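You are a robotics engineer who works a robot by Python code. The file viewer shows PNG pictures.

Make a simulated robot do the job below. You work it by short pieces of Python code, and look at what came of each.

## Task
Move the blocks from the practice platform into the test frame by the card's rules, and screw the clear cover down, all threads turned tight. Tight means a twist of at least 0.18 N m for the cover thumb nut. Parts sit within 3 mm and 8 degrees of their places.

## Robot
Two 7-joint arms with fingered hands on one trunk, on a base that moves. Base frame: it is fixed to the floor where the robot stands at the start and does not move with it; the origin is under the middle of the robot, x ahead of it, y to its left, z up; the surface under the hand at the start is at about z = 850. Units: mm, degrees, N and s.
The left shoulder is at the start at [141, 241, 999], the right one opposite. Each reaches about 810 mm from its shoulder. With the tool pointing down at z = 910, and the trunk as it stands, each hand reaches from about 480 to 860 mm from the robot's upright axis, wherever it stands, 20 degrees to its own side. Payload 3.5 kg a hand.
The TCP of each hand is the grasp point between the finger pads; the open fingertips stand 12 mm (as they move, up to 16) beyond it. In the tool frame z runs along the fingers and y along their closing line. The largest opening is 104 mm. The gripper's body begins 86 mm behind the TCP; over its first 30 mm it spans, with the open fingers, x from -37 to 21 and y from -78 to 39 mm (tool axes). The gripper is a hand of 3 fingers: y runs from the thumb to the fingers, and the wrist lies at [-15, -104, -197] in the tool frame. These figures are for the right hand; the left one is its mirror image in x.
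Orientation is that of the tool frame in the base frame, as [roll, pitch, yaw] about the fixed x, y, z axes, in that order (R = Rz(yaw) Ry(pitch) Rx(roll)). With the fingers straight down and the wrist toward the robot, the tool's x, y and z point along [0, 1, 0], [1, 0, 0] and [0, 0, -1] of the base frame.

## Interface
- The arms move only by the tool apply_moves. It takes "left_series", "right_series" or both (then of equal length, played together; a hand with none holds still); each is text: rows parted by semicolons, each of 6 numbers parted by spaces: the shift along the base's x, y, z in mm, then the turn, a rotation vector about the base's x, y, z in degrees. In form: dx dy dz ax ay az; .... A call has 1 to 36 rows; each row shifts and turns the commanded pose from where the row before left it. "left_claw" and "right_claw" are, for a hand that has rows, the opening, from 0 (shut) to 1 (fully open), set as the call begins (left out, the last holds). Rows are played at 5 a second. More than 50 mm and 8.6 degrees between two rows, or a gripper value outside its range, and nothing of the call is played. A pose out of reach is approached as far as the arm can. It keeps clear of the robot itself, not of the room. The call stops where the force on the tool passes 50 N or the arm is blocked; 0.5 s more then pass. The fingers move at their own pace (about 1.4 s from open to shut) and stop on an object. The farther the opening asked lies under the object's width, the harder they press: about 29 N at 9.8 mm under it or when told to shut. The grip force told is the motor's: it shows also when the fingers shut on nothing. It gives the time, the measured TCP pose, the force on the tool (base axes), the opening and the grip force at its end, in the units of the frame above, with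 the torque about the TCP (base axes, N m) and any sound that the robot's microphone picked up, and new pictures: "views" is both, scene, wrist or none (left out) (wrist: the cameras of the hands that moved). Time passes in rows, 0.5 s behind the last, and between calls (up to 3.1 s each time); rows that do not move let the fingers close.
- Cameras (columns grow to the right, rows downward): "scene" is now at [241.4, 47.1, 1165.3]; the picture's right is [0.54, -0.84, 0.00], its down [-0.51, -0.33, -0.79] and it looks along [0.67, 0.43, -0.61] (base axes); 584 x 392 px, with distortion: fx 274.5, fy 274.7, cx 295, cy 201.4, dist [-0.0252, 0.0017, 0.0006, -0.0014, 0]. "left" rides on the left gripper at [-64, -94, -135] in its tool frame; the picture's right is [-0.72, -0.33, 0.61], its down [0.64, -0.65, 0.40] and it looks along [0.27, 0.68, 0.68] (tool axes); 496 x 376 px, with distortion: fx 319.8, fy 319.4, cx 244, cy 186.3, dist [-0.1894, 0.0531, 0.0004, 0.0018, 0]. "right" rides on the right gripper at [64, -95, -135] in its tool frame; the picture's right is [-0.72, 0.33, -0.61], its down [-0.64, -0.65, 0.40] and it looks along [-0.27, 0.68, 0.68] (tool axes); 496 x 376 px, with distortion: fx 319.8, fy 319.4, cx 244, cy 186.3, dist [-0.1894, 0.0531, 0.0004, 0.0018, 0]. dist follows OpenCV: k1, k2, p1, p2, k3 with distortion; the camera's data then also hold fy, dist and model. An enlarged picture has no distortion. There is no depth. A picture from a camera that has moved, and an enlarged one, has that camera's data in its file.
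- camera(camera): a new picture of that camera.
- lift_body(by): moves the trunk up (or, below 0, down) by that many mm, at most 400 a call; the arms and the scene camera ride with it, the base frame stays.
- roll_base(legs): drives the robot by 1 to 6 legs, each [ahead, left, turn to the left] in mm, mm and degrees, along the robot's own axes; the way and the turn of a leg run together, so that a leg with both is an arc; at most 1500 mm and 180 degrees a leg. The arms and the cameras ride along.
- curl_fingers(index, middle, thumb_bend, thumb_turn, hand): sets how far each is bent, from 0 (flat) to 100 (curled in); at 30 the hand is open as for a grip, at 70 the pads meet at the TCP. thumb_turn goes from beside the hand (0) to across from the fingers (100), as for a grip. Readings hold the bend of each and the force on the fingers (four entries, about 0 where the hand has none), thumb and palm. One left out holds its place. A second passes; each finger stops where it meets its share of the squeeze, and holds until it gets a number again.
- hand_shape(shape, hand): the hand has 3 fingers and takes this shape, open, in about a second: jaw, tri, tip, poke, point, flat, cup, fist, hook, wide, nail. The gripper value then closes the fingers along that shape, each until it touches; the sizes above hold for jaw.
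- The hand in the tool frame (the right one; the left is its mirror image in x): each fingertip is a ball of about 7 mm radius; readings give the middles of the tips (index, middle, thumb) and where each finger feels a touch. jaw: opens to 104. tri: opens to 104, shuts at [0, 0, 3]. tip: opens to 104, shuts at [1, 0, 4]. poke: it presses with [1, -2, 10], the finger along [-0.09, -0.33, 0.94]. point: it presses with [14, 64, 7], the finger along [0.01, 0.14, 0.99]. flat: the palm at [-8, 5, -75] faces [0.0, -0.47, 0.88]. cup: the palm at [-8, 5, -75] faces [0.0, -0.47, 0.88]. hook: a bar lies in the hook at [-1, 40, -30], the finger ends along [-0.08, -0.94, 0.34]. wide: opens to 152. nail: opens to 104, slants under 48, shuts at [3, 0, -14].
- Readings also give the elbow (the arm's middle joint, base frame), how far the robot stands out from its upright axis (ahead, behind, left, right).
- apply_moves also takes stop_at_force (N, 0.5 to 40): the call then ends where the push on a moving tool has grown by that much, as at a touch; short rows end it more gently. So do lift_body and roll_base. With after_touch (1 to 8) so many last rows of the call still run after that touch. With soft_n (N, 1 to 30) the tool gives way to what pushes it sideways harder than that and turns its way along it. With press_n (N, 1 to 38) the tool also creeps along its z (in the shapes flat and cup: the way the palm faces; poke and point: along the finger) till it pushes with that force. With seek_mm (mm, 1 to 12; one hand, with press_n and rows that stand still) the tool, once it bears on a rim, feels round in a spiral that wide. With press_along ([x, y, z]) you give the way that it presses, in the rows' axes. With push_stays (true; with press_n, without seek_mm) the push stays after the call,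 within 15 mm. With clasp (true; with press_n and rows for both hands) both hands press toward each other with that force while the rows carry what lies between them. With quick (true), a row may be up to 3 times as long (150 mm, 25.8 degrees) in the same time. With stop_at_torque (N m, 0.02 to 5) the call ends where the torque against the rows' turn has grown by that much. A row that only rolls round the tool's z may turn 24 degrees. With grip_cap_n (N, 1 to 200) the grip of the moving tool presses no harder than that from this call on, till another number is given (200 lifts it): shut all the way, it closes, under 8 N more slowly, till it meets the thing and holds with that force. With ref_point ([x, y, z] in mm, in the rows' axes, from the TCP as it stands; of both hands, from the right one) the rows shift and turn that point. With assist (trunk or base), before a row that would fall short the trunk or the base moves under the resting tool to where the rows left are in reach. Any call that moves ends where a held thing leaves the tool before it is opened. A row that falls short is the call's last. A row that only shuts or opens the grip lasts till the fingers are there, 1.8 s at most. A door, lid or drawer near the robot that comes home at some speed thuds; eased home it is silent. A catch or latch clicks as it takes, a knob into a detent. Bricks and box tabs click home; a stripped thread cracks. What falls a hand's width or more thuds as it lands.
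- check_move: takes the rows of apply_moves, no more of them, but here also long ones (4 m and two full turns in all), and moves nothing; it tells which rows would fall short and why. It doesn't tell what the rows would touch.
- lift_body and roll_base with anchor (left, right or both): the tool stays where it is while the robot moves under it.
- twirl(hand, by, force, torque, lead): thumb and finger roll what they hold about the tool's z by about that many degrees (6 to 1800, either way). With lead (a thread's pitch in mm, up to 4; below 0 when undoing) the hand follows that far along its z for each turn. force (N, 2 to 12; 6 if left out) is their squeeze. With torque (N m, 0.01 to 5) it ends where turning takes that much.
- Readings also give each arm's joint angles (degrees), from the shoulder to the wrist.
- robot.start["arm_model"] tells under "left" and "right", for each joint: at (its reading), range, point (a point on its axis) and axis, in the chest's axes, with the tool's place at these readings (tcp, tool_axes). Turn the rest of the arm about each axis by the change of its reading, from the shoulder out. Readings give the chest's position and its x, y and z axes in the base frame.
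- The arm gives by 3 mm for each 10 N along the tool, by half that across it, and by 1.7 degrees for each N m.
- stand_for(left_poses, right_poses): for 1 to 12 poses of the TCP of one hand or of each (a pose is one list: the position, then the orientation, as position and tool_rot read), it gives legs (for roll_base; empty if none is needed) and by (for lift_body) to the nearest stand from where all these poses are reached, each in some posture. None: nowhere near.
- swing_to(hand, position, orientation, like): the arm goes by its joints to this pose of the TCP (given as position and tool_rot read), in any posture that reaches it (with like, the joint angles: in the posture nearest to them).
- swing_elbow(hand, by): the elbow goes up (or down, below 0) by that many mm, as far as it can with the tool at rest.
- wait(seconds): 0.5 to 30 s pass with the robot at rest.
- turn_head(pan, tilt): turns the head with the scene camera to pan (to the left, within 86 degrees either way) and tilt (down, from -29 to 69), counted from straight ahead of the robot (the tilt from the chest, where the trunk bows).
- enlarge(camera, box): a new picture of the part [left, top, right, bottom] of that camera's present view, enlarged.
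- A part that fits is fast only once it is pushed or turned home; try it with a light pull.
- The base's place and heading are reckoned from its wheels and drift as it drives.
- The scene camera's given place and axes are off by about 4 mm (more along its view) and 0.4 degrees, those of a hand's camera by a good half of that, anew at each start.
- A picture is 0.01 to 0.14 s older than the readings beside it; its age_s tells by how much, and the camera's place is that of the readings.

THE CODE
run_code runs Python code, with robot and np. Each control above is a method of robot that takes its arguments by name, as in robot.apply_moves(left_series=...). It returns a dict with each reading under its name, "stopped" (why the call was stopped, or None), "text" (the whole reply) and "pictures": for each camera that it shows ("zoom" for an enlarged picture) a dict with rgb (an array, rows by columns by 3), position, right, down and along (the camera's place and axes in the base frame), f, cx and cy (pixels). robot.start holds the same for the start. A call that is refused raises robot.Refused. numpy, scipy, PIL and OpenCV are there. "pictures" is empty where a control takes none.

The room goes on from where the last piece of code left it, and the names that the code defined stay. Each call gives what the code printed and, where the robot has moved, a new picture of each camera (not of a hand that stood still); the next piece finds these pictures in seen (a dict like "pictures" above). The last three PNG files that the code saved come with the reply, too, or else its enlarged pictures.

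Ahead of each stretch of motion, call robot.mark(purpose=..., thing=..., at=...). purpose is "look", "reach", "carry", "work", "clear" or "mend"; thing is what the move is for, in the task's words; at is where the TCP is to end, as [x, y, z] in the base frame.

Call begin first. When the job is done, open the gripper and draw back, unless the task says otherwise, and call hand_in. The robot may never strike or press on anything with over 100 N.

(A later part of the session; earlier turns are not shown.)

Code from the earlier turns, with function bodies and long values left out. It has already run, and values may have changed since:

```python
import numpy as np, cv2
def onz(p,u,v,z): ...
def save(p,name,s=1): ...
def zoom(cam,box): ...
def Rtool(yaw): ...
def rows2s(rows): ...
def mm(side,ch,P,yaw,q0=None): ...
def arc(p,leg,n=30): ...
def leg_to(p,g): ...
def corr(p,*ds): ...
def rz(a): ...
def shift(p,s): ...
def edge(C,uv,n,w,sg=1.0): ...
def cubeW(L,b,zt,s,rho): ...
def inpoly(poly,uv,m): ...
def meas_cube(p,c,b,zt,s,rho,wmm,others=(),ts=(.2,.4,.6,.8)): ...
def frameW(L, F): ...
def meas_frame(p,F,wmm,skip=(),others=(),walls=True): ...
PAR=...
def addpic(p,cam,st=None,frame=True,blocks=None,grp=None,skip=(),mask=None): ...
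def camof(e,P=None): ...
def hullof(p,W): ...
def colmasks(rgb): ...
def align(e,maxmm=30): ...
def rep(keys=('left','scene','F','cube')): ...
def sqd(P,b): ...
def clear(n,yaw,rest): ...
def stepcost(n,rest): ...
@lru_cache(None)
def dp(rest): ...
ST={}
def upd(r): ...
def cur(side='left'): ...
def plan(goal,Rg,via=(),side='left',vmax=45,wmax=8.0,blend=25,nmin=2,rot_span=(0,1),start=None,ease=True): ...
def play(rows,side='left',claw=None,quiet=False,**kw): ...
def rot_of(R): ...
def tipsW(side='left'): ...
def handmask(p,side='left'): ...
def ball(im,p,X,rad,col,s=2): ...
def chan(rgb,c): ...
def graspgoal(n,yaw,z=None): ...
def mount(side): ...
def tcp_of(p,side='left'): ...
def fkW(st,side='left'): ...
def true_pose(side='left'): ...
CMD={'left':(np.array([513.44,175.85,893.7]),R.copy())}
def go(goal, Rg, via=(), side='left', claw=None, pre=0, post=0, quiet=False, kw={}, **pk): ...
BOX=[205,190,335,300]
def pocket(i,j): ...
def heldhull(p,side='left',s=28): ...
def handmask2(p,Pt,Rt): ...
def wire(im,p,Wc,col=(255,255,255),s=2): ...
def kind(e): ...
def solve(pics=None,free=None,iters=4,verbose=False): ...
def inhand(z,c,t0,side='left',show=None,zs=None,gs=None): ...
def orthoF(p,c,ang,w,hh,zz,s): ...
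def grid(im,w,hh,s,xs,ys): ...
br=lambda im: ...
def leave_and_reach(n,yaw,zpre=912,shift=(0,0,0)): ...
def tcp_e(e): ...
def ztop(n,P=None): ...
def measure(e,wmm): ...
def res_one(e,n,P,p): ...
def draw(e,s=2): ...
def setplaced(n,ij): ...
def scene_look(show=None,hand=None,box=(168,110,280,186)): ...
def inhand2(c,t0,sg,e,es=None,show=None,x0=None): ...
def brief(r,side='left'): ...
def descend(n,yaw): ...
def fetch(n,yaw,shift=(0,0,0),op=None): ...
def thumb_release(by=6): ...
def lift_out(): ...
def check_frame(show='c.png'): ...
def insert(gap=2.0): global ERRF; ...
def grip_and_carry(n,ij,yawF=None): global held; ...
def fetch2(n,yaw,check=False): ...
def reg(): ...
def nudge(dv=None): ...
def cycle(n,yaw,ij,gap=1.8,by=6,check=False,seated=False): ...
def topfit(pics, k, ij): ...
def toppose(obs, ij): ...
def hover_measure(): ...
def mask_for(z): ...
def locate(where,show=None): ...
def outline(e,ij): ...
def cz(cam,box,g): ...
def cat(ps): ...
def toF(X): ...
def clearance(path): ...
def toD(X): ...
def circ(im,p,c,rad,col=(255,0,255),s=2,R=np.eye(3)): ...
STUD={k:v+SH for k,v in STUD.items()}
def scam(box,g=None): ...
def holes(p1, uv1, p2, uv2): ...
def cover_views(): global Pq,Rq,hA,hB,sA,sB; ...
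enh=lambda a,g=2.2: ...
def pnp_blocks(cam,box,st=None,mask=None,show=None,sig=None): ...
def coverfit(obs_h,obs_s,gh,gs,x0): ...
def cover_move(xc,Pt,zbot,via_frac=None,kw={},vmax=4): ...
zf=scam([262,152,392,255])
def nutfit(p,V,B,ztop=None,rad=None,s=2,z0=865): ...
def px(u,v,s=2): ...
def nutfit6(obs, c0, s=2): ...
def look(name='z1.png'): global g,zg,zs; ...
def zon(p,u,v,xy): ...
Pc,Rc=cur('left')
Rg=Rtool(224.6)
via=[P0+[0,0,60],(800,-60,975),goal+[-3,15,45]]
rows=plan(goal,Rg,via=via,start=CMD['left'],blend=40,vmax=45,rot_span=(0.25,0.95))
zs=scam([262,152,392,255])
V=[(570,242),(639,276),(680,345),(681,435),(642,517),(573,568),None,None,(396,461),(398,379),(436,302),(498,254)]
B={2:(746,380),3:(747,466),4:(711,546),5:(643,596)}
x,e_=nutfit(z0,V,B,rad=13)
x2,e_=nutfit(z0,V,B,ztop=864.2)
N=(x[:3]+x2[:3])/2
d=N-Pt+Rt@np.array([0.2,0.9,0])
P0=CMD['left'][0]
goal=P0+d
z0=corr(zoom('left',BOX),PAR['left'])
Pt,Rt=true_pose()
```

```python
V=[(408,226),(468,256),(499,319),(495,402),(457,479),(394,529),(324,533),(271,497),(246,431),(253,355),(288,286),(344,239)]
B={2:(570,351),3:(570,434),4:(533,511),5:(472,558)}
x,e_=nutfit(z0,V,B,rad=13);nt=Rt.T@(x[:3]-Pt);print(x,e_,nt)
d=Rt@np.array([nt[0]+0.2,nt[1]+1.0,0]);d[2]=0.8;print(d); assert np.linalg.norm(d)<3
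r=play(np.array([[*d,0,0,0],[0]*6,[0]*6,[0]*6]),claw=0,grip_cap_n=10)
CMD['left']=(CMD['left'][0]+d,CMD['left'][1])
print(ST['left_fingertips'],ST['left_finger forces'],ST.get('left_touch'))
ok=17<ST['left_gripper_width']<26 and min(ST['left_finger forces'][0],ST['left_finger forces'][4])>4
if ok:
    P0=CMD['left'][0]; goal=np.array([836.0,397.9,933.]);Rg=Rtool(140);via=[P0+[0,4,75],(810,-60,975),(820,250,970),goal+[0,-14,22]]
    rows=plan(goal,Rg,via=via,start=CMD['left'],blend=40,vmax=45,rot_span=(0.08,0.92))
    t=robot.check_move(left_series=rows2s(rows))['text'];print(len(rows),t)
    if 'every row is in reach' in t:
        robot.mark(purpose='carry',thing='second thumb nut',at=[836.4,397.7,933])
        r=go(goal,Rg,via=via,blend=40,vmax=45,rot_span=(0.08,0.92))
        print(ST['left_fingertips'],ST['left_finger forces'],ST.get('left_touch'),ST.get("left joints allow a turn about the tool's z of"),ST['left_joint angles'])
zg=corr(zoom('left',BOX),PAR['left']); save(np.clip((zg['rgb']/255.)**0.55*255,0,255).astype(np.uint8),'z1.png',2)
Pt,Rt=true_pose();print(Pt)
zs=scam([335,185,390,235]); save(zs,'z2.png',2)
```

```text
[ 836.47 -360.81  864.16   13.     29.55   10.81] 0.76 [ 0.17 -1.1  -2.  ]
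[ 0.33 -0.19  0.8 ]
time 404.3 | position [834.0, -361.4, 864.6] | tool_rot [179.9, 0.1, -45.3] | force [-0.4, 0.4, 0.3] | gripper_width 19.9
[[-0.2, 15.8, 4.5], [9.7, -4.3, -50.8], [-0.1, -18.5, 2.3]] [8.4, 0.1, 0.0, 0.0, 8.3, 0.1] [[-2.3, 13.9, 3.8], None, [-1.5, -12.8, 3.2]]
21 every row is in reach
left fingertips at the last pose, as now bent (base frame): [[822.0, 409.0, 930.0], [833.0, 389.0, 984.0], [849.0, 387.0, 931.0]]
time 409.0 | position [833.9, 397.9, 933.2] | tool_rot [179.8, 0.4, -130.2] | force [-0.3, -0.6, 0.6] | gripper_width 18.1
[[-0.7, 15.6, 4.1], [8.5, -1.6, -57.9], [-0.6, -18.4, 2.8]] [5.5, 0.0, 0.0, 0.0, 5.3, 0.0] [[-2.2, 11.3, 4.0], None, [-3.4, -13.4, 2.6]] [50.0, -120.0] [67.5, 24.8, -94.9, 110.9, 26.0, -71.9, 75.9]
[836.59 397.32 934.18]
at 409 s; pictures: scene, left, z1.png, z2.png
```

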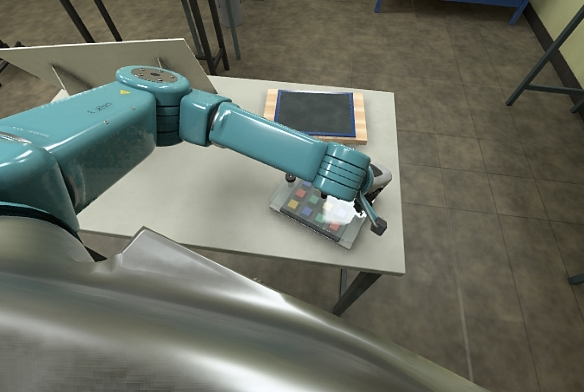

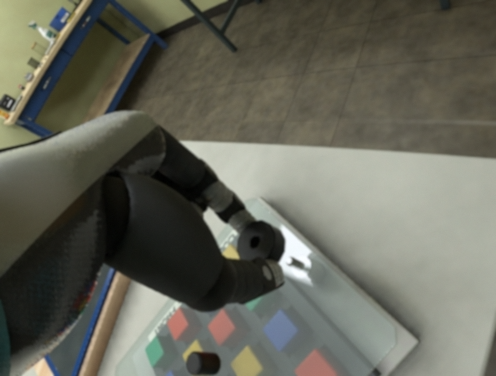

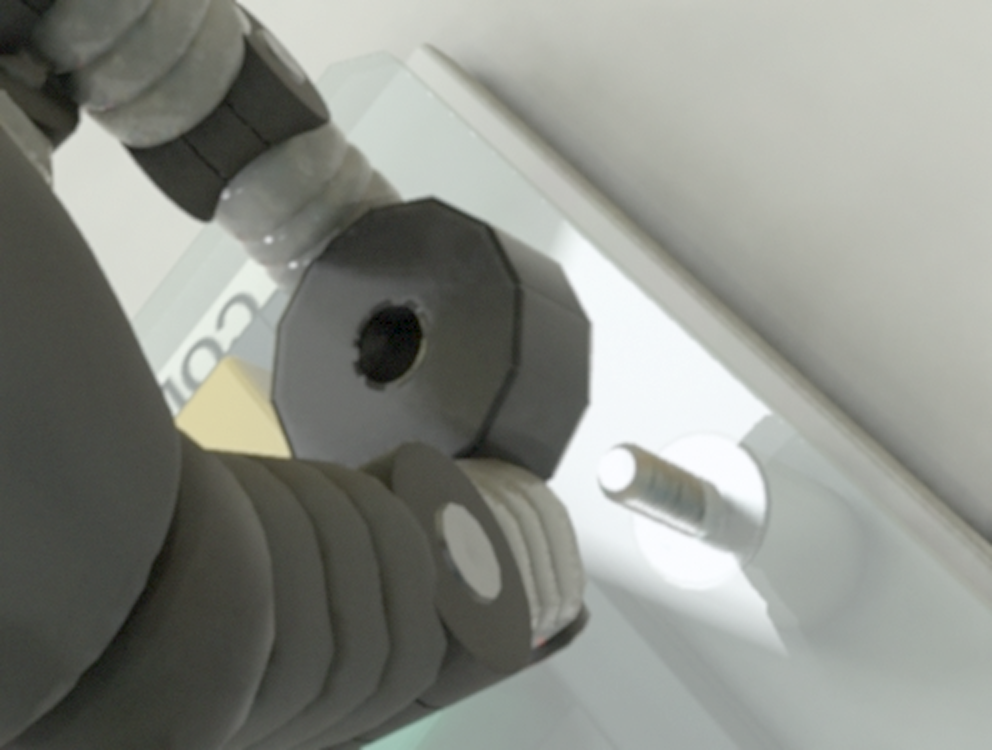

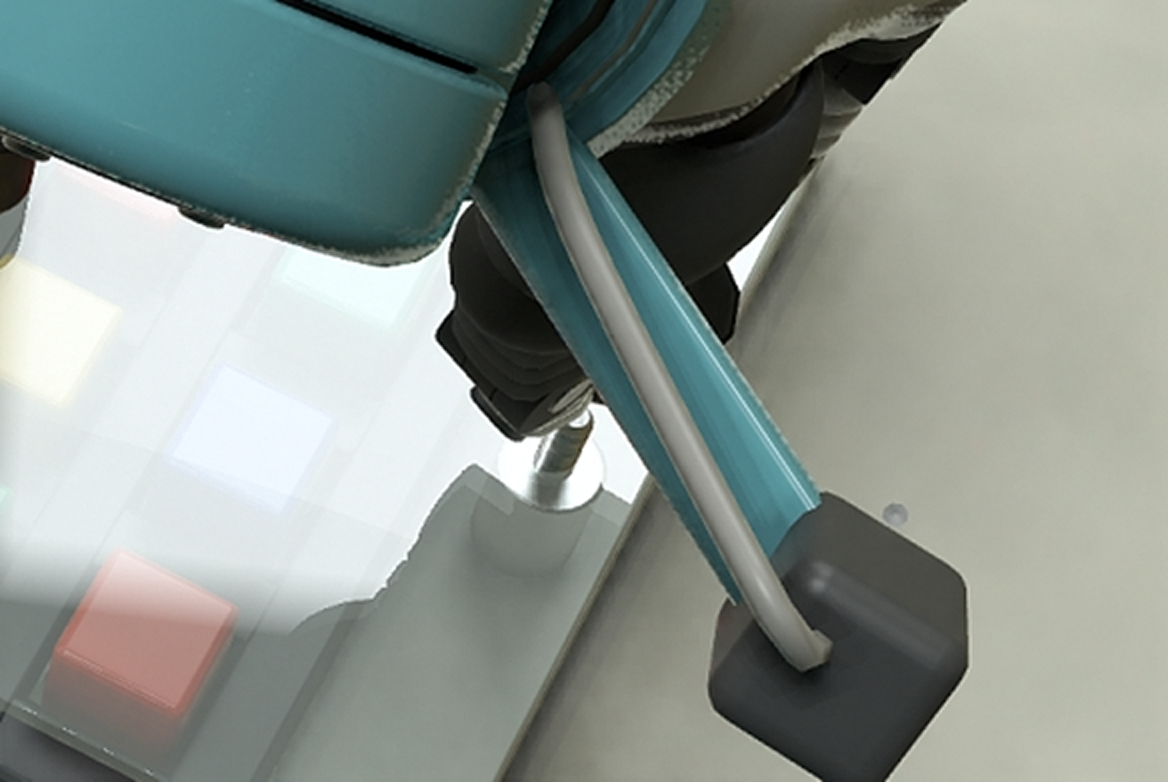

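```python
e=pnp_blocks('left',[110,215,400,376],show='z3.png'); g=PAR[e['g']]
zg2=corr(zoom('left',BOX),PAR['left'],g)
Lh=[(434,197,0),(490,224,0),(521,288,0),(517,369,0),(482,447,0),(271,398,0),(279,325,0),(313,259,0),(368,211,0),(561,265,1),(592,326,1),(590,405,1),(553,479,1)]
for zz in (zg,zg2):
    x,e_=nutfit6([(zz,Lh)],[836,398,934]);print(x,e_)
    print('stud',[onz(zz,*px(617,468),k) for k in (896.5,897,897.5)])
print(Rt.T@(nutfit6([(zg,Lh)],[836,398,934])[0][:3]-Pt))
im=cv2.resize(zg2['rgb'],None,fx=2,fy=2,interpolation=cv2.INTER_CUBIC)
for zz,rr in [(897,2.0),(881.3,8)]: circ(im,zg2,[*STUD['A'][:2],zz],rr)
save(cv2.resize(im[380:660,540:900],None,fx=3,fy=3,interpolation=cv2.INTER_CUBIC),'z2.png',1)
```

```text
left corr [ 0.21 -0.89  1.11] [0.01 0.   0.06] [0.4  0.45 0.51] 51 0.12
[836.82 399.63 934.01   0.58   0.4    4.15   0.     0.  ] 0.6
stud [array([836.38, 398.7 , 896.5 ]), array([836.71, 398.66, 897.  ]), array([837.04, 398.61, 897.5 ])]
[837.   398.76 935.15   0.56   0.42   4.11   0.     0.  ] 0.6
stud [array([835.78, 397.92, 896.5 ]), array([836.11, 397.88, 897.  ]), array([836.45, 397.83, 897.5 ])]
[-1.91  1.31  0.19]
at 409 s; pictures: z3.png, z2.png
```

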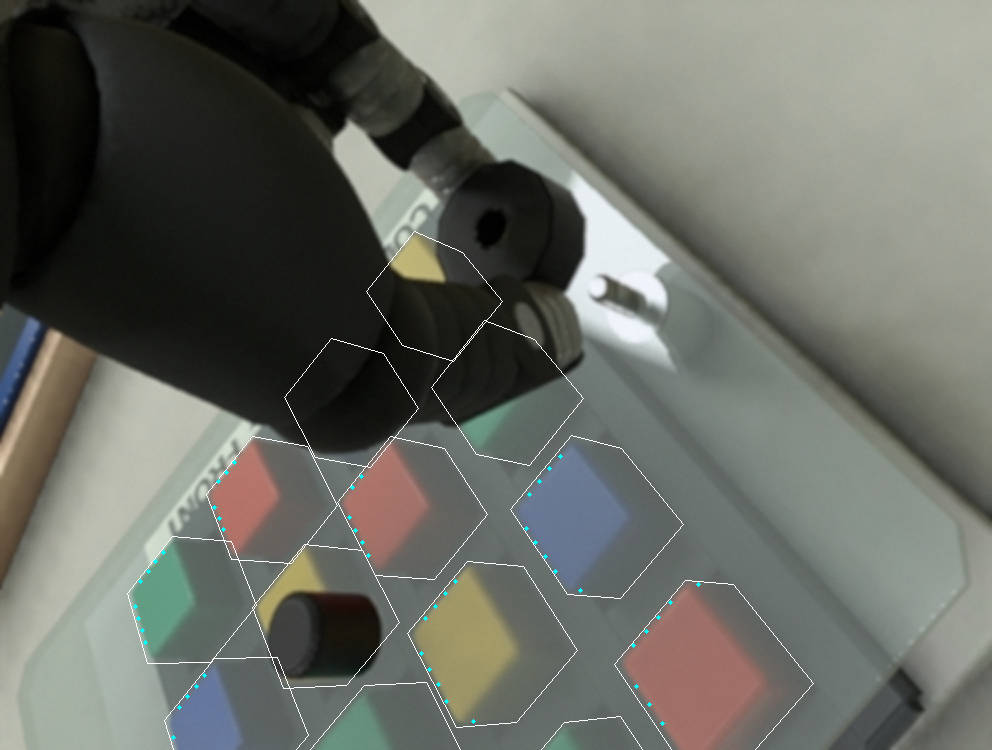

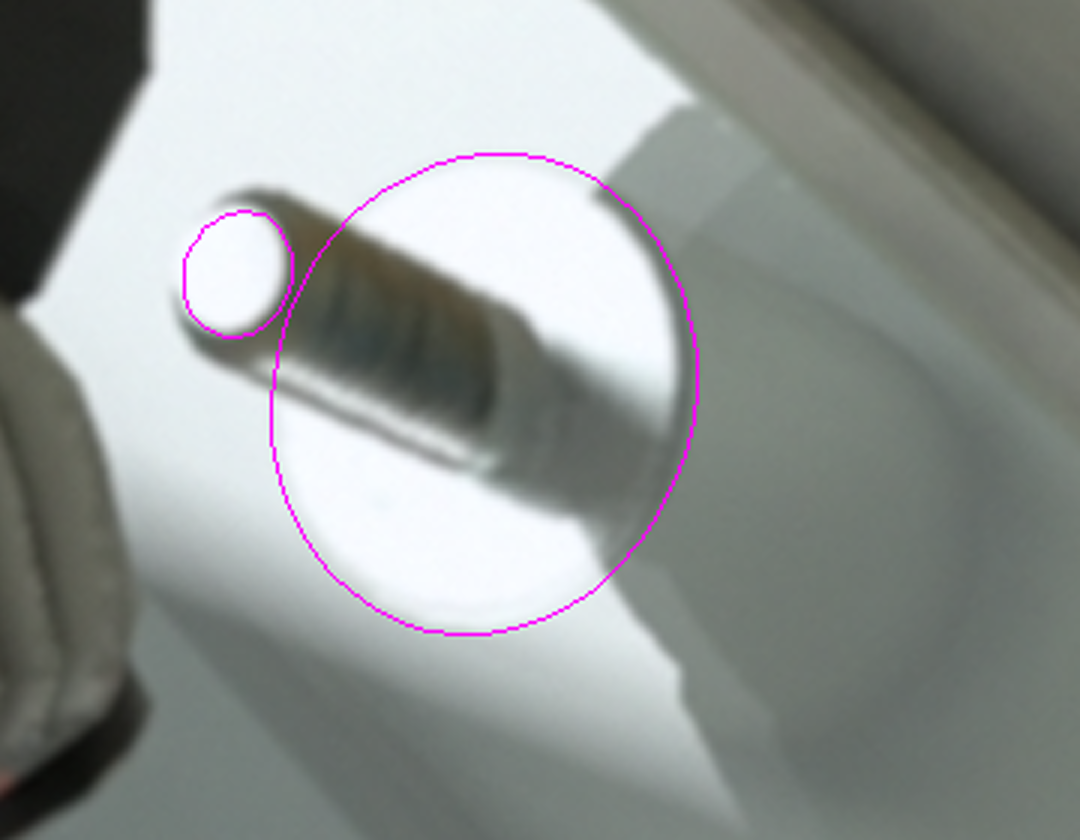

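```python
robot.mark(purpose='carry',thing='second thumb nut',at=[836.4,397.7,904])
P0=CMD['left'][0]; goal=P0+[-0.7,-1.0,-21]
r=go(goal,CMD['left'][1],via=[P0+[-0.7,-1.0,-10]],vmax=8,blend=5,post=1)
print(ST['left_fingertips'],ST['left_finger forces'],ST.get('left_touch'))
def lookA():
    global zg,g
    e=pnp_blocks('left',[90,215,400,376]); g=PAR[e['g']]
    zg=corr(zoom('left',BOX),PAR['left'],g)
    im=cv2.resize(np.clip((zg['rgb']/255.)**0.7*255,0,255).astype(np.uint8),None,fx=2,fy=2,interpolation=cv2.INTER_CUBIC)
    circ(im,zg,[836.25,397.8,881.3],8); save(im,'z1.png',1)
lookA()
```

```text
time 410.3 | position [835.8, 398.0, 913.5] | tool_rot [-180.0, 0.1, -130.2] | force [-0.9, 0.3, 0.5] | gripper_width 17.2
[[-0.5, 17.2, 3.2], [8.0, -2.7, -56.9], [-0.8, -18.4, 3.1]] [4.4, 0.0, 0.1, 0.0, 4.2, 0.0] [[-1.8, 11.5, 3.7], None, [-3.3, -11.7, 3.2]]
left corr [ 1.52 -1.13  0.37] [-0.   -0.    0.03] [0.37 0.44 0.52] 44 0.14
at 410 s; pictures: scene, left, z1.png
```

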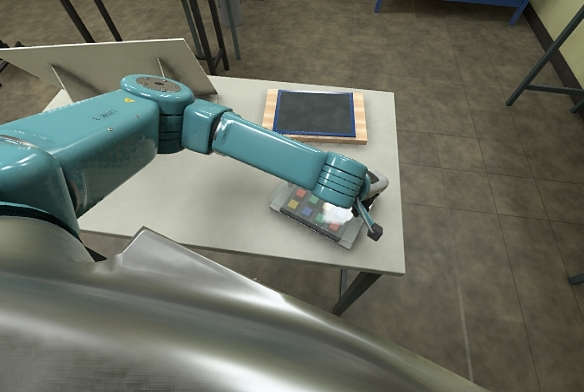

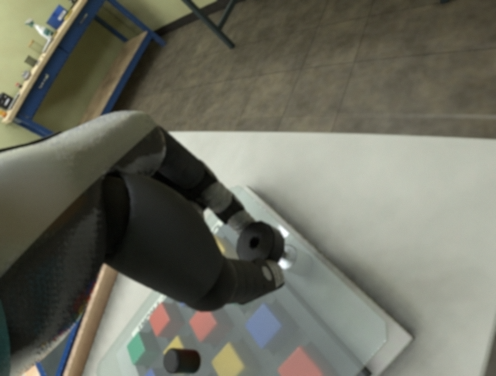

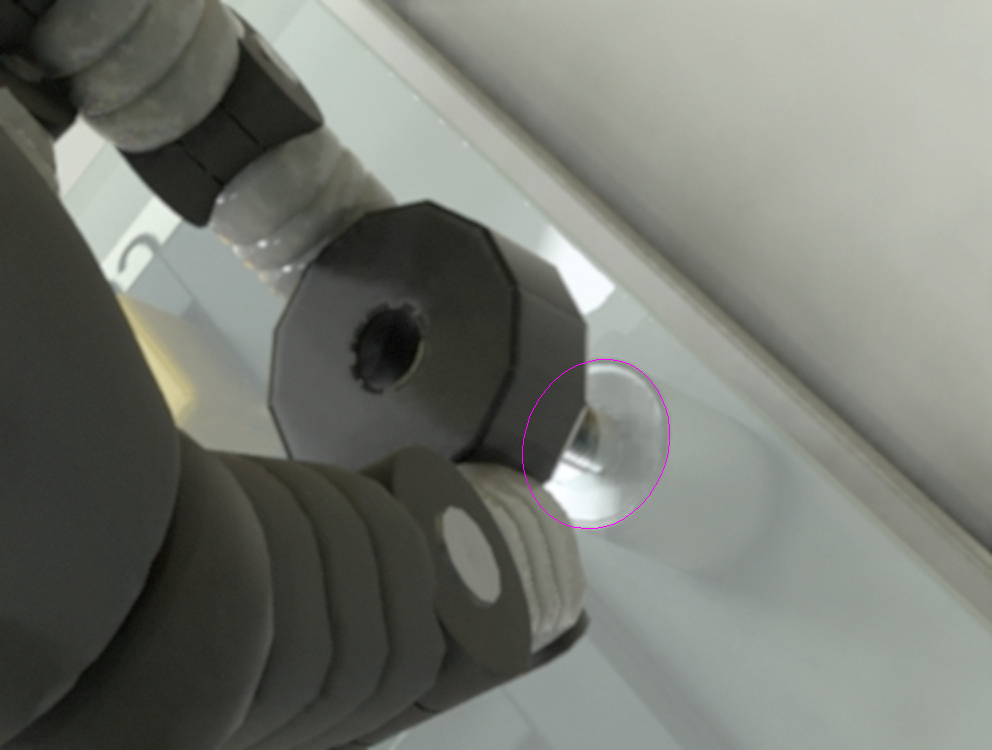

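```python
Lh2=[(u-3.3,v+3.3,l) for u,v,l in Lh]
x,e_=nutfit6([(zg,Lh2)],[836,398,914]);print(x,e_)
d=np.array([836.2,397.85])-(x[:2]+[0.2,0]);print(d)
assert np.linalg.norm(d)<2.5
rows=np.array([[*d,-1.2,0,0,0]]+[[0,0,-1.2,0,0,0]]*9)
r=play(rows,stop_at_force=2.5)
print(ST['left_fingertips'],ST['left_finger forces'],ST.get('left_touch'),ST['left_ft_torque'])
lookA();Pt,Rt=true_pose();print(Pt)
```

```text
[836.75 397.34 914.31   0.13   0.39   4.15   0.     0.  ] 0.6
[-0.75  0.51]
time 412.5 | position [834.6, 397.2, 903.2] | tool_rot [-180.0, 0.1, -130.2] | force [0.8, -0.9, 0.8] | gripper_width 17.4
[[-0.4, 16.4, 3.9], [8.0, -2.7, -56.9], [-0.1, -19.0, 3.3]] [4.1, 0.0, 0.1, 0.1, 4.8, 0.0] [[-2.0, 12.2, 3.9], None, [-3.1, -12.9, 2.7]] [-0.01, 0.03, 0.0]
left corr [ 0.84 -0.75  0.49] [0.02 0.02 0.04] [0.35 0.44 0.53] 39 0.09
[834.45 396.26 902.2 ]
at 413 s; pictures: scene, left, z1.png
```

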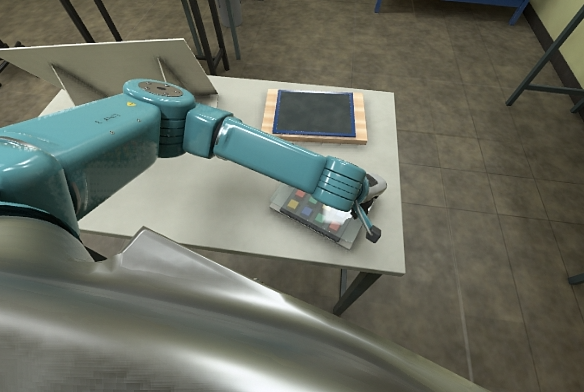

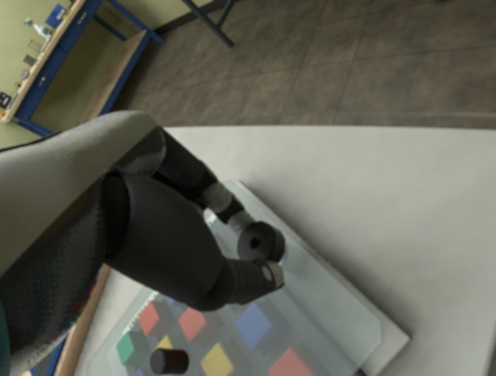

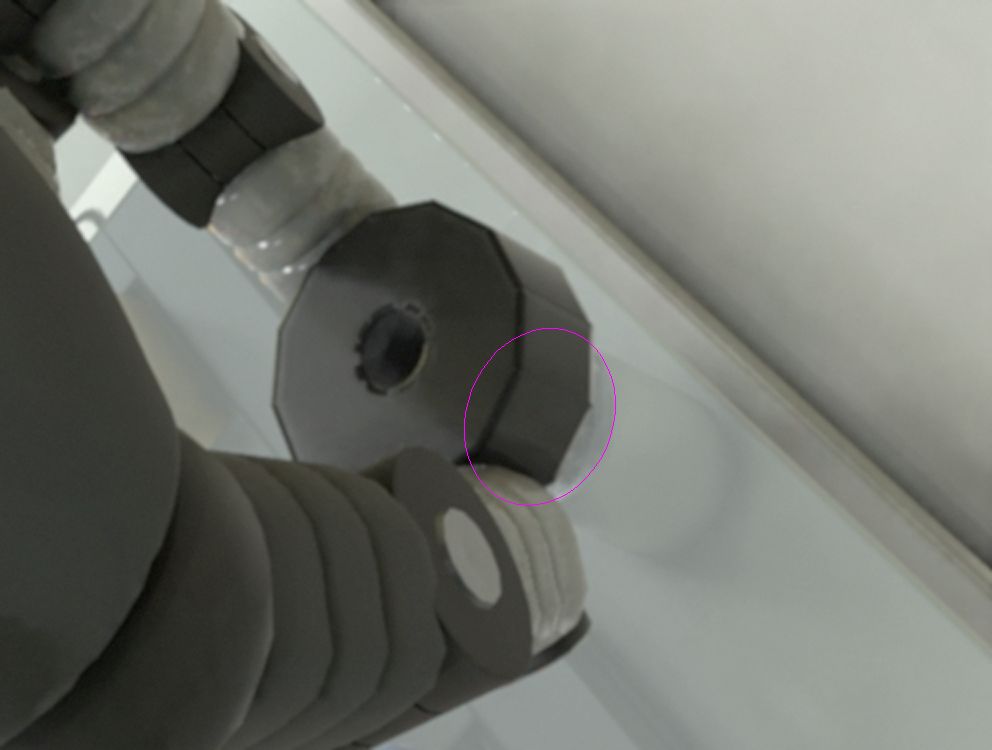

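```python
z0=corr(zoom('left',BOX),PAR['left'])
Lh3=[(u+0.3,v+3.5,l) for u,v,l in Lh]
x,e_=nutfit6([(z0,Lh3)],[836,398,903]);nt=Rt.T@(x[:3]-Pt);print(x,e_,nt, zon(zg,394,348,[836.2,397.85]))
d=Rt@np.array([nt[0]+0.2,nt[1]+0.8,0]);d[2]=-2.0;print(d); assert np.linalg.norm(d)<5
robot.mark(purpose='work',thing='second thumb nut',at=[836.3,397.8,900])
r=play(np.array([[0]*6,[0]*6,[*(d/2),0,0,0],[*(d/2),0,0,0]]),claw=0.3)
r=upd(robot.twirl(hand='left',by=900,force=6,lead=0.6)); brief(r)
print(r['stopped']);print(ST['left_fingertips'],ST['left_finger forces'],ST['left_ft_torque'])
lookA();Pt,Rt=true_pose();print(Pt)
```

```text
[834.72 398.32 901.87   0.05   0.42   4.19   0.     0.  ] 0.6 [-1.75  1.12  0.34] (np.float64(903.0), np.float64(0.8))
[-0.47  2.42 -2.  ]
time 414.7 | position [832.9, 399.0, 897.9] | tool_rot [179.9, 0.1, -130.2] | force [-1.2, -0.6, 0.1] | gripper_width 28.3
time 472.3 | position [833.5, 398.8, 899.0] | tool_rot [180.0, 0.1, -130.0] | force [0.2, 0.2, 0.0] | gripper_width 26.1
   >> fingers rolled: 899.0 / strokes: 28
None
[[-0.3, 20.8, 4.7], [8.2, -3.3, -51.1], [2.9, -24.6, 4.3]] [0.1, 0.1, 0.1, 0.1, 0.0, 0.0] [0.01, -0.03, 0.05]
left corr [ 1.47 -0.84  0.56] [-0.    0.    0.03] [0.34 0.45 0.52] 38 0.09
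[833.39 398.86 899.95]
at 472 s; pictures: scene, left, z1.png
```

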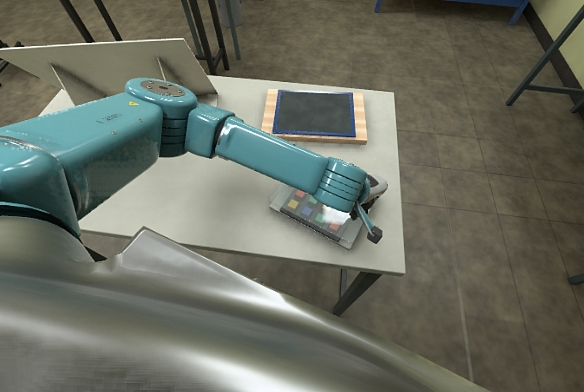

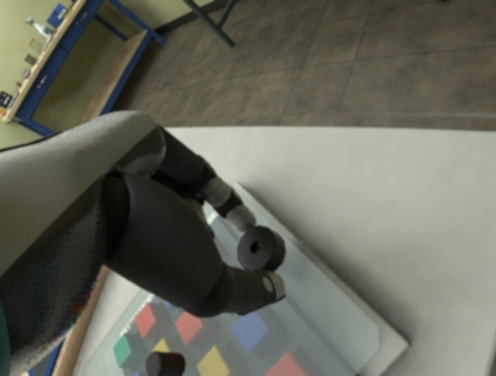

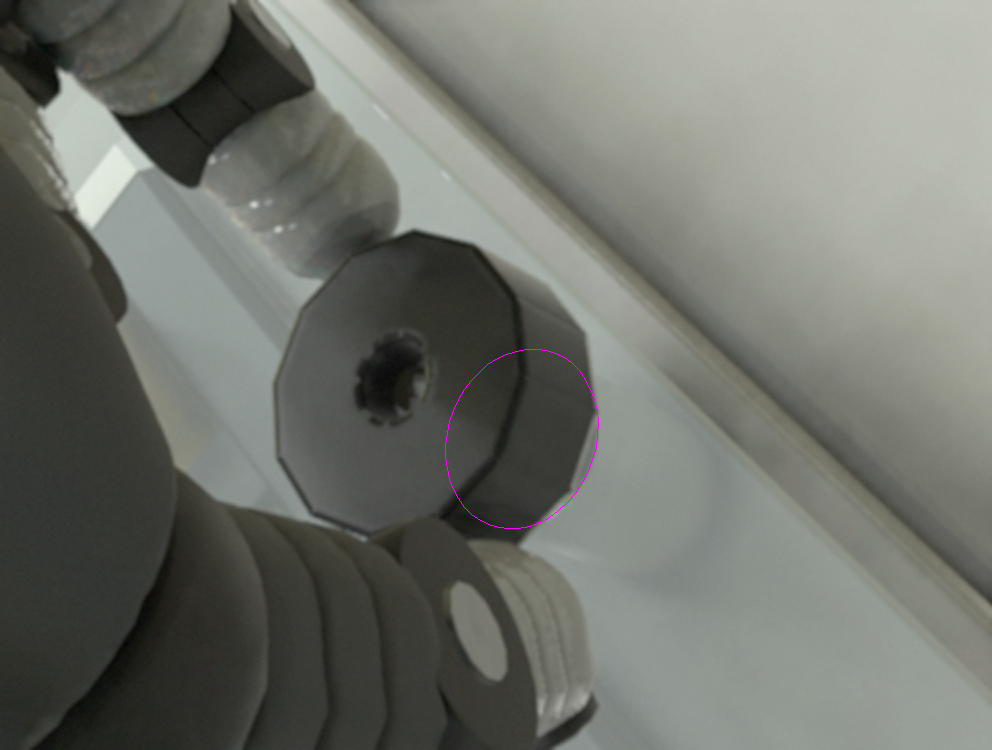

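```python
z0=corr(zoom('left',BOX),PAR['left'])
Lh4=[(414,230,0),(475,244,0),(518,297,0),(525,376,0),(498,458,0),(369,541,0),(310,516,0),(277,457,0),(273,385,0),(299,311,0),(351,254,0),(585,334,1),(597,409,1),(571,490,1)]
x,e_=nutfit6([(z0,Lh4)],[836,398,901]);nt=Rt.T@(x[:3]-Pt);print(x,e_,nt, zon(zg,395,378,[836.2,397.85]), nutfit6([(zg,Lh4)],[836,398,901]))
zz=zoom('left',[240,232,272,260]);save(np.clip((zz['rgb']/255.)**0.5*255,0,255).astype(np.uint8),'z1.png',2)
```

```text
[834.56 398.59 899.38  -0.03   0.29  14.58   0.     0.  ] 0.52 [-0.55 -1.08  0.57] (np.float64(900.0), np.float64(0.4)) (array([836.03, 397.74, 899.95,  -0.05,   0.3 ,  14.56,   0.  ,   0.  ]), 0.52)
at 472 s; pictures: z1.png
```

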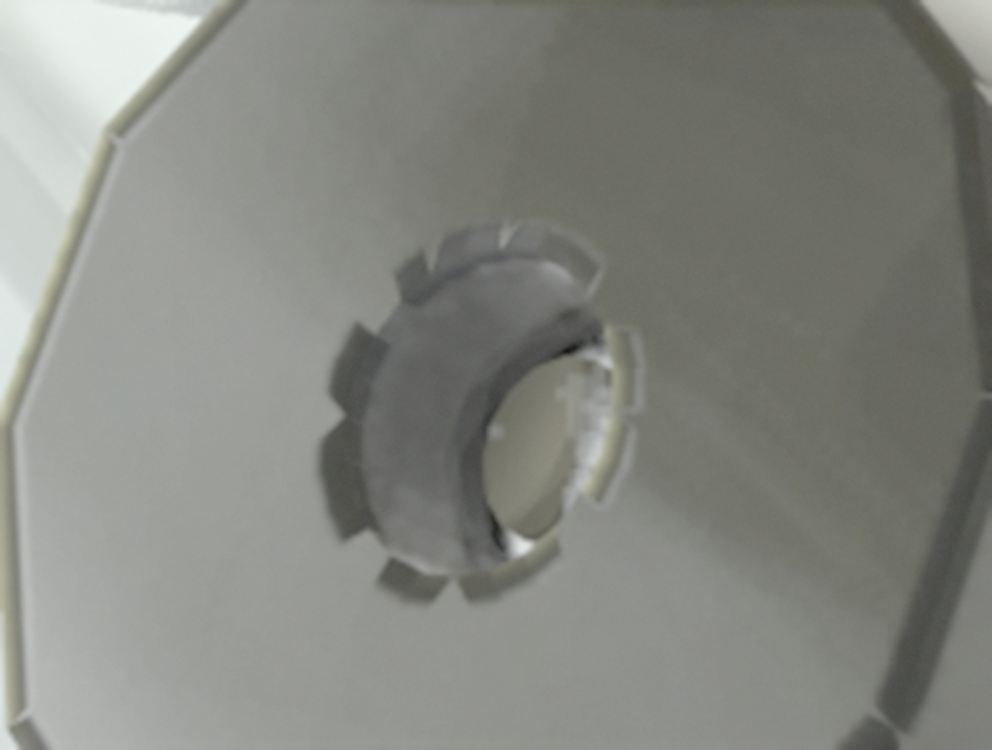

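```python
d=Rt@np.array([nt[0]+0.2,nt[1]+1.0,0]);d[2]=-0.4;print(d)
r=play(np.array([[*(d/2),0,0,4.8],[*(d/2),0,0,4.8]]),claw=0.31)
r=play(np.zeros((4,6)),claw=0,grip_cap_n=26)
print(ST['left_fingertips'],ST['left_finger forces'],ST['left_touch'],ST['left_ft_torque'])
t0=np.array(ST['left_ft_torque'])
r=play(np.array([[0,0,0,0,0,-2.0]]*36),stop_at_torque=0.26)
print(ST['left_fingertips'],ST['left_finger forces'],ST['left_touch'],ST['left_ft_torque'],ST.get("left joints allow a turn about the tool's z of"))
z0=corr(zoom('left',BOX),PAR['left']);save(np.clip((z0['rgb']/255.)**0.6*255,0,255).astype(np.uint8),'z1.png',2)
Pt,Rt=true_pose();print(Pt)
```

```text
[ 0.28  0.22 -0.4 ]
time 473.1 | position [834.1, 400.5, 900.8] | tool_rot [-179.9, 0.2, -120.7] | force [-0.3, -0.7, 0.1] | gripper_width 32.1
time 474.8 | position [833.9, 399.7, 899.4] | tool_rot [179.9, 0.1, -120.1] | force [-1.6, -1.6, -0.7] | gripper_width 16.6
[[-1.0, 12.4, 4.4], [9.6, -3.2, -53.9], [0.6, -19.0, 3.4]] [24.3, 0.0, 0.0, 0.1, 24.0, 0.1] [[-1.0, 9.8, 4.3], None, [-0.2, -14.8, 2.6]] [-0.02, 0.01, 0.1]
time 480.4 | position [832.1, 403.4, 900.4] | tool_rot [179.5, -0.5, -155.1] | force [-0.6, 0.4, 0.2] | gripper_width 4.9
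   >> stopped in row 18 (left hand): the held thing left the tool; the commanded pose is now the measured one
[[-3.3, 0.9, 1.2], [9.8, -4.0, -47.2], [6.9, 0.8, -1.6]] [0.0, 0.0, 0.0, 0.0, 0.0, 0.0] [[-1.0, 9.8, 4.3], None, [-0.2, -14.8, 2.6]] [0.0, -0.04, -0.01] [20.0, -170.0]
[833.03 401.   901.27]
at 480 s; pictures: scene, left, z1.png
```

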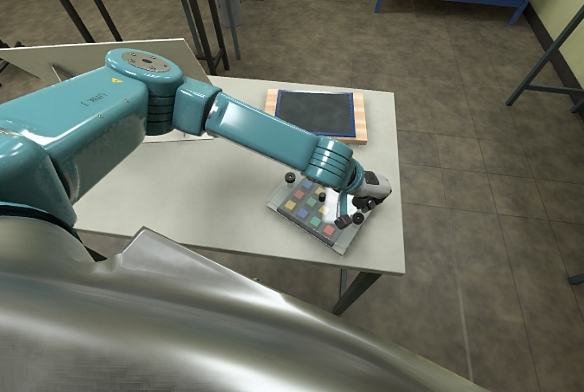

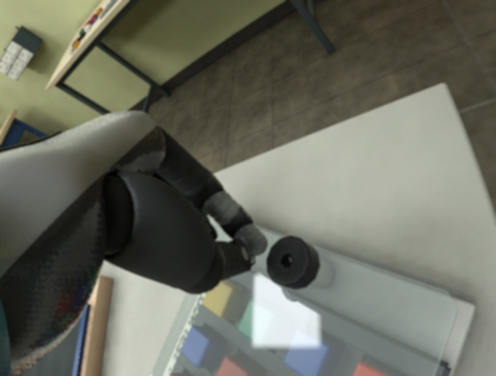

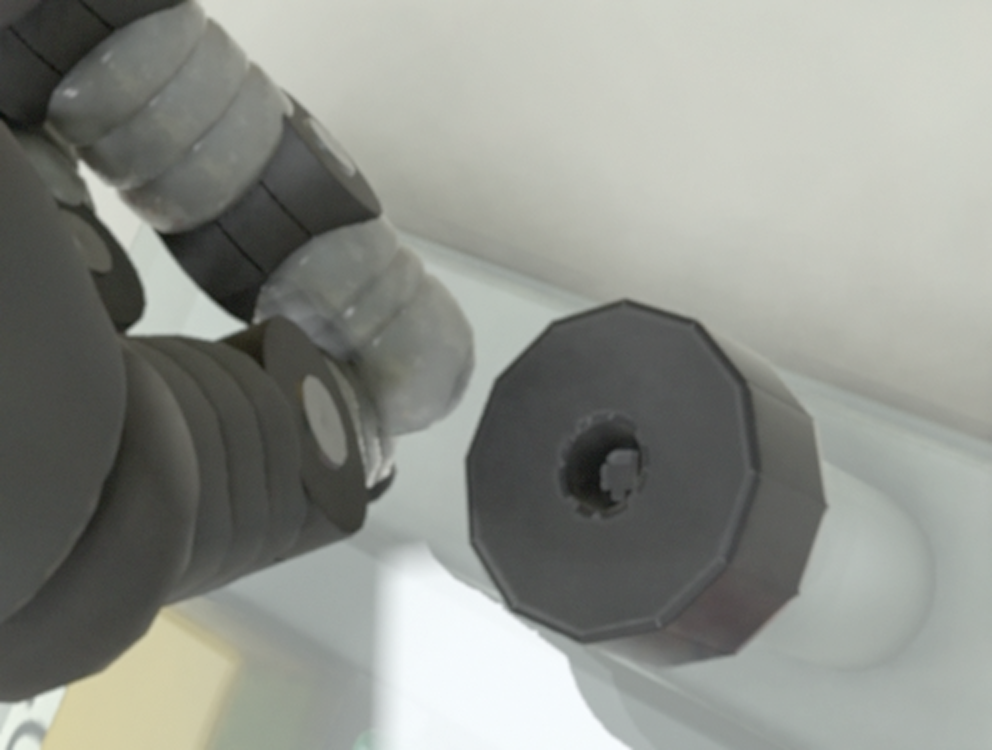

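```python
print(r['text'])
zs=scam([262,152,392,265]); save(zs,'z2.png',2)
zl=corr(zoom('left',[150,200,496,376]),PAR['left']); save(zl,'z3.png',2)
Lh5=[(627,298,0),(697,319,0),(749,384,0),(762,474,0),(728,565,0),(661,630,0),(581,642,0),(509,609,0),(470,539,0),(466,457,0),(495,380,0),(554,321,0),(813,419,1),(828,506,1),(800,593,1),(735,655,1)]
x,e_=nutfit6([(z0,Lh5)],[850,390,900]);nt=Rt.T@(x[:3]-Pt);print(x,e_,nt)
```

```text
time: 480.4
left_position: [832.1, 403.4, 900.4]
left_tool_rot: [179.5, -0.5, -155.1]
left_force: [-0.6, 0.4, 0.2]
left_ft_torque: [0.0, -0.04, -0.01]
left_gripper_width: 4.9
left_finger_force: 2.4
left_shape: tip
left_bend: [72.0, 93.0, 74.0, 100.0]
left_finger forces: [0.0, 0.0, 0.0, 0.0, 0.0, 0.0]
left_fingertips: [[-3.3, 0.9, 1.2], [9.8, -4.0, -47.2], [6.9, 0.8, -1.6]]
left_joint angles: [71.6, 27.0, -102.9, 103.0, 34.0, -46.1, 52.7]
left_elbow: [833.7, 35.2, 1187.5]
right_position: [979.4, 753.8, 1486.9]
right_tool_rot: [179.9, -0.4, -109.7]
right_force: [-0.1, 0.0, -0.1]
right_ft_torque: [0.01, -0.01, 0.0]
right_gripper_width: 104.0
right_finger_force: 0.1
right_shape: jaw
right_bend: [30.0, 30.0, 30.0, 97.0]
right_finger forces: [0.0, 0.0, 0.0, 0.0, 0.0, 0.0]
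right_fingertips: [[5.9, 58.1, 2.6], [-11.6, 59.4, 4.9], [-0.1, -58.7, 1.9]]
right_joint angles: [136.5, 53.7, -69.3, 78.8, 88.8, -115.4, 25.8]
right_elbow: [1224.3, 771.6, 1445.8]
left joints allow a turn about the tool's z of: [20.0, -170.0]
trunk travel left (down, up): [-396.0, 358.0]
robot x, y, heading: [1238.1, 268.9, 160.4]
stands out: [482.0, 240.0, 416.0, 537.0]
chest position: [1217.0, 276.7, 1302.1]
chest axes: [[-0.9401, 0.335, -0.0634], [-0.3357, -0.942, 0.0001], [-0.0596, 0.0214, 0.998]]
head pan, tilt: [25.0, 60.0]
stops so far: 1
stopped in row 18 (left hand): the held thing left the tool; the commanded pose is now the measured one
[852.9  389.72 899.6    0.81   0.5   16.56   0.     0.  ] 0.67 [-13.31 -18.59   1.4 ]
at 480 s; pictures: z2.png, z3.png
```

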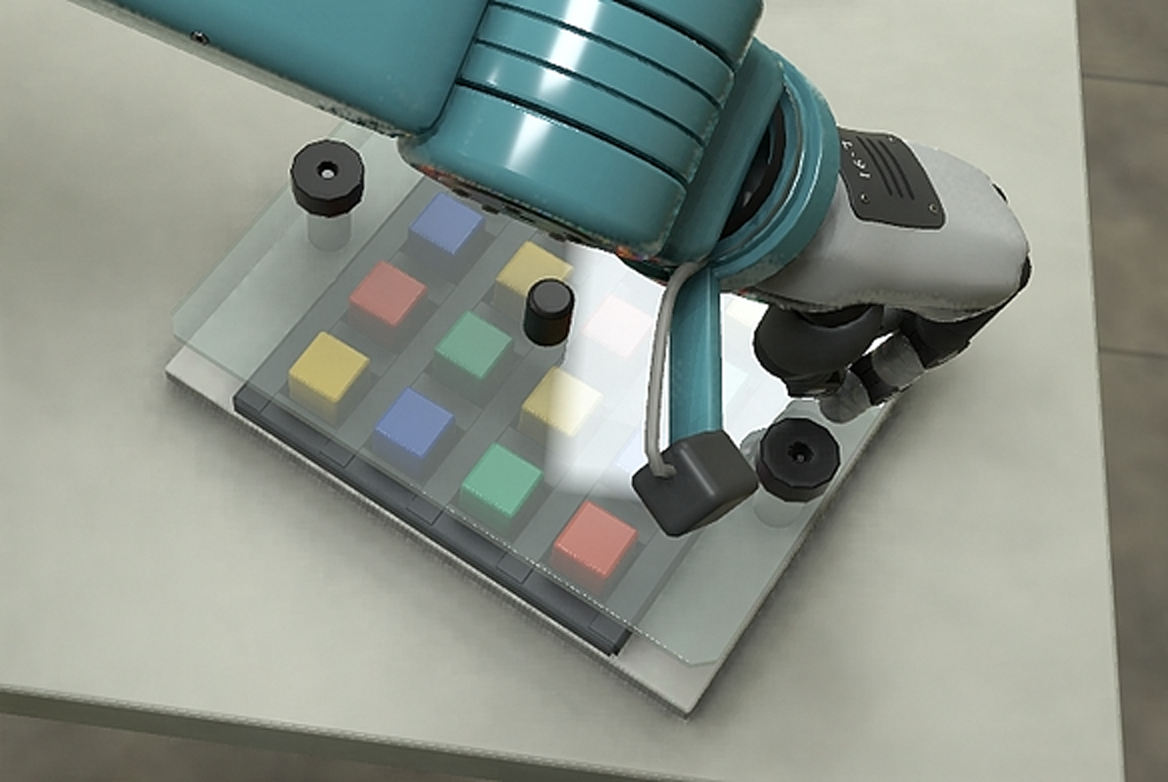

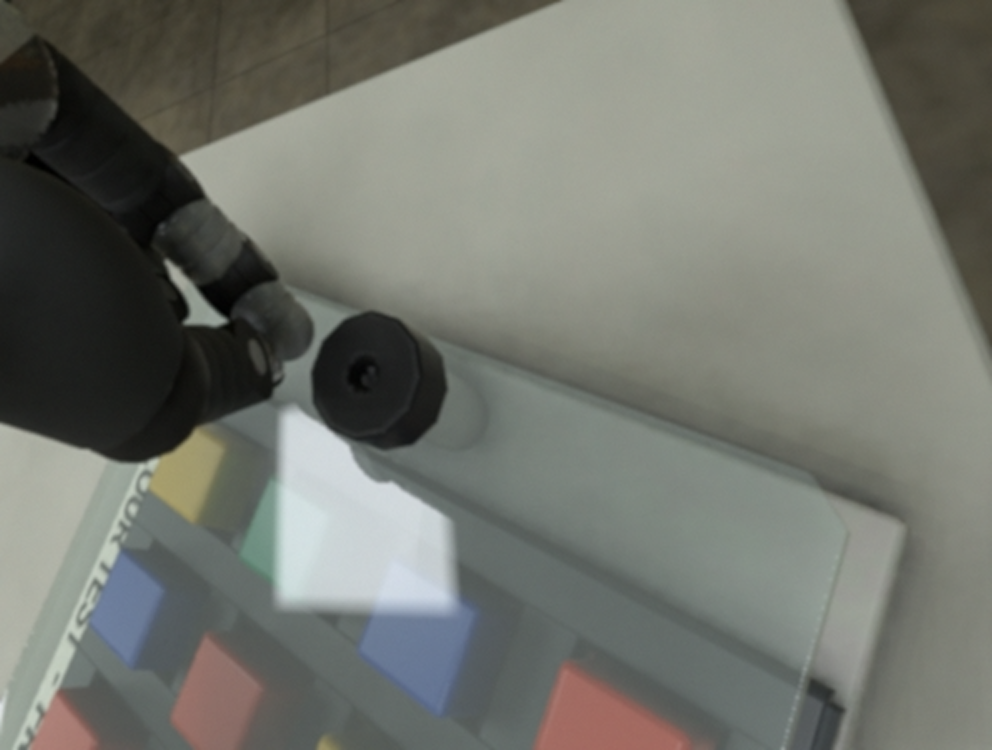

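```python
Bn=onz(zs,*px(327,170),900);An=onz(zs,*px(799,453),900);Kn=onz(zs,*px(551,296),905)
print(Bn,An,Kn,np.linalg.norm(An-Bn),np.degrees(np.arctan2(*(An-Bn)[[1,0]])),np.degrees(np.arctan2(*(STUD['A']-STUD['B'])[[1,0]])))
print('old B by the same camera',onz(zf,*px(306,181),900), 'old A',onz(zf,*px(849,452),897))
N=x[:3].copy();print(N,Pt)
```

```text
[757.84 227.   900.  ] [853.65 388.52 900.  ] [805.23 306.73 905.  ] 187.8000555261736 59.321614179260344 64.66560927583346
old B by the same camera [755.02 227.82 900.  ] old A [835.82 398.13 897.  ]
[852.9  389.72 899.6 ] [833.03 401.   901.27]
at 480 s; pictures: none, as the robot has not moved
```

```python
robot.mark(purpose='mend',thing='second thumb nut',at=[853,389.5,900])
Pc,Rc=cur('left');P0=Pt.copy();CMD['left']=(P0,Rc)
r=go(P0+[0,0,18],Rc,vmax=12,ease=False)
Rg=Rtool(121.6);goal=np.array([*(N+Rg@np.array([0.2,0.9,0]))[:2],N[2]-0.4])
r=go(goal,Rg,via=[goal+[0,0,22]],claw=0.36,vmax=9,blend=8,rot_span=(0,0.6),post=1)
print(ST['left_fingertips'],ST['left_finger forces'],ST['left_ft_torque'])
z0=corr(zoom('left',BOX),PAR['left']);save(np.clip((z0['rgb']/255.)**0.6*255,0,255).astype(np.uint8),'z1.png',2)
Pt,Rt=true_pose();print(Pt)
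```

```text
time 481.3 | position [832.1, 402.7, 918.6] | tool_rot [179.5, -0.6, -155.1] | force [-0.2, 0.2, 0.6] | gripper_width 0.0
time 483.3 | position [851.9, 391.6, 899.7] | tool_rot [-179.7, 0.2, -148.4] | force [-0.7, -0.4, 0.2] | gripper_width 34.7
[[-0.3, 25.5, 4.3], [9.4, -3.1, -47.0], [2.0, -27.4, 3.3]] [0.1, 0.0, 0.0, 0.1, 0.0, 0.1] [0.02, 0.01, 0.01]
[850.01 389.36 899.22]
at 483 s; pictures: scene, left, z1.png
```

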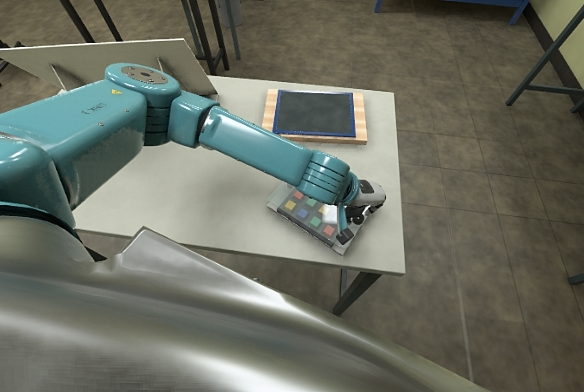

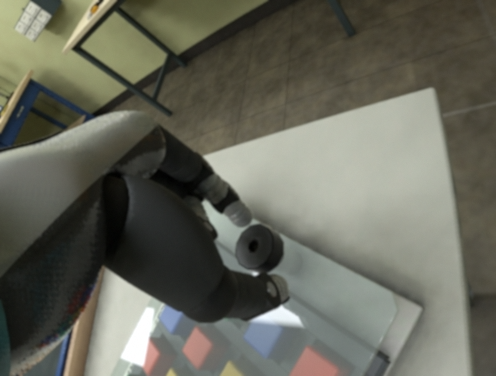

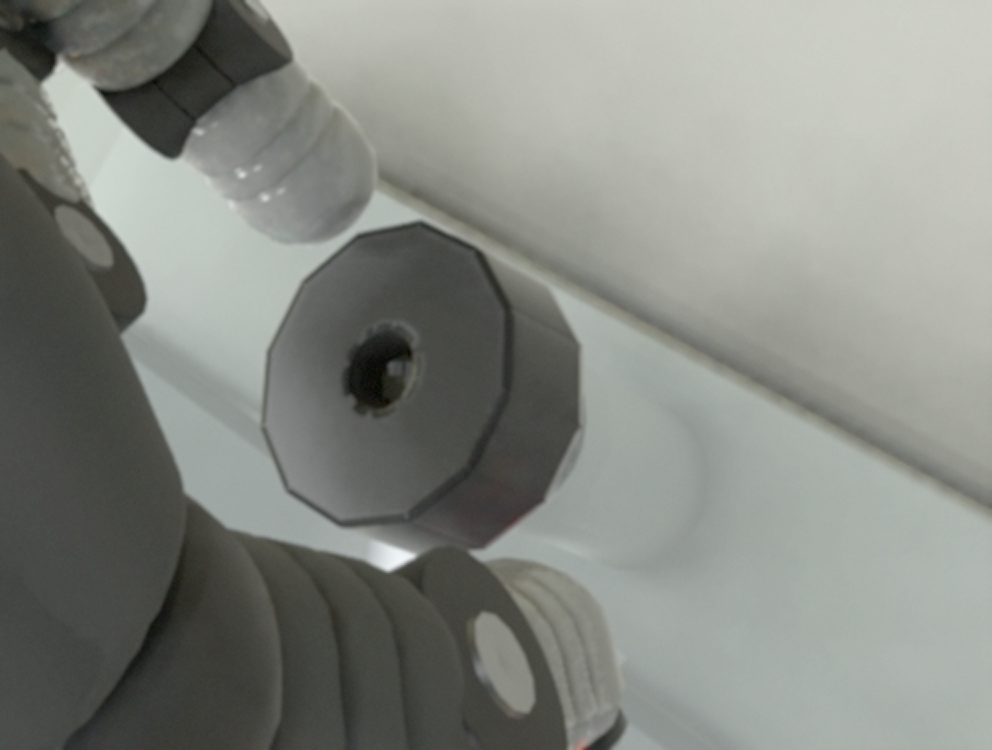

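```python
Lh6=[(420,221,0),(479,249,0),(512,311,0),(509,392,0),(472,471,0),(411,520,0),(342,526,0),(286,490,0),(261,427,0),(268,353,0),(302,284,0),(357,234,0),(582,346,1),(581,426,1),(546,501,1),(485,548,1)]
x,e_=nutfit6([(z0,Lh6)],[851,389,900]);nt=Rt.T@(x[:3]-Pt);print(x,e_,nt);ang0=x[5]
d=Rt@np.array([nt[0]-0.3,nt[1]+1.2,0]);d[2]=0;print(d)
assert np.linalg.norm(d)<3
robot.mark(purpose='work',thing='second thumb nut',at=[853,389.5,900])
r=play(np.array([[*d[:2],0,0,0,0]]+[[0]*6]*6),claw=0,grip_cap_n=26)
print(ST['left_fingertips'],ST['left_finger forces'],ST['left_touch'],ST['left_ft_torque'],r.get('left_mean force'))
z0=corr(zoom('left',BOX),PAR['left']);save(np.clip((z0['rgb']/255.)**0.6*255,0,255).astype(np.uint8),'z1.png',2)
zs0=scam([262,152,392,265])
```

```text
[849.85 389.6  898.61   0.35   0.75 -12.79   0.     0.  ] 0.48 [0.01 0.29 0.61]
[-0.54  1.42  0.  ]
time 485.1 | position [849.8, 392.6, 898.1] | tool_rot [-179.7, 0.1, -148.3] | force [1.3, -1.3, 0.2] | gripper_width 14.7
[[-0.6, 12.6, 4.5], [9.3, -2.9, -53.9], [-0.3, -20.0, 3.5]] [23.8, 0.1, 0.1, 0.0, 25.3, 0.1] [[-1.1, 9.3, 3.6], None, [0.3, -15.6, 3.1]] [-0.01, 0.01, 0.06] [0.08, -0.9, 0.06]
at 485 s; pictures: scene, left, z1.png
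```

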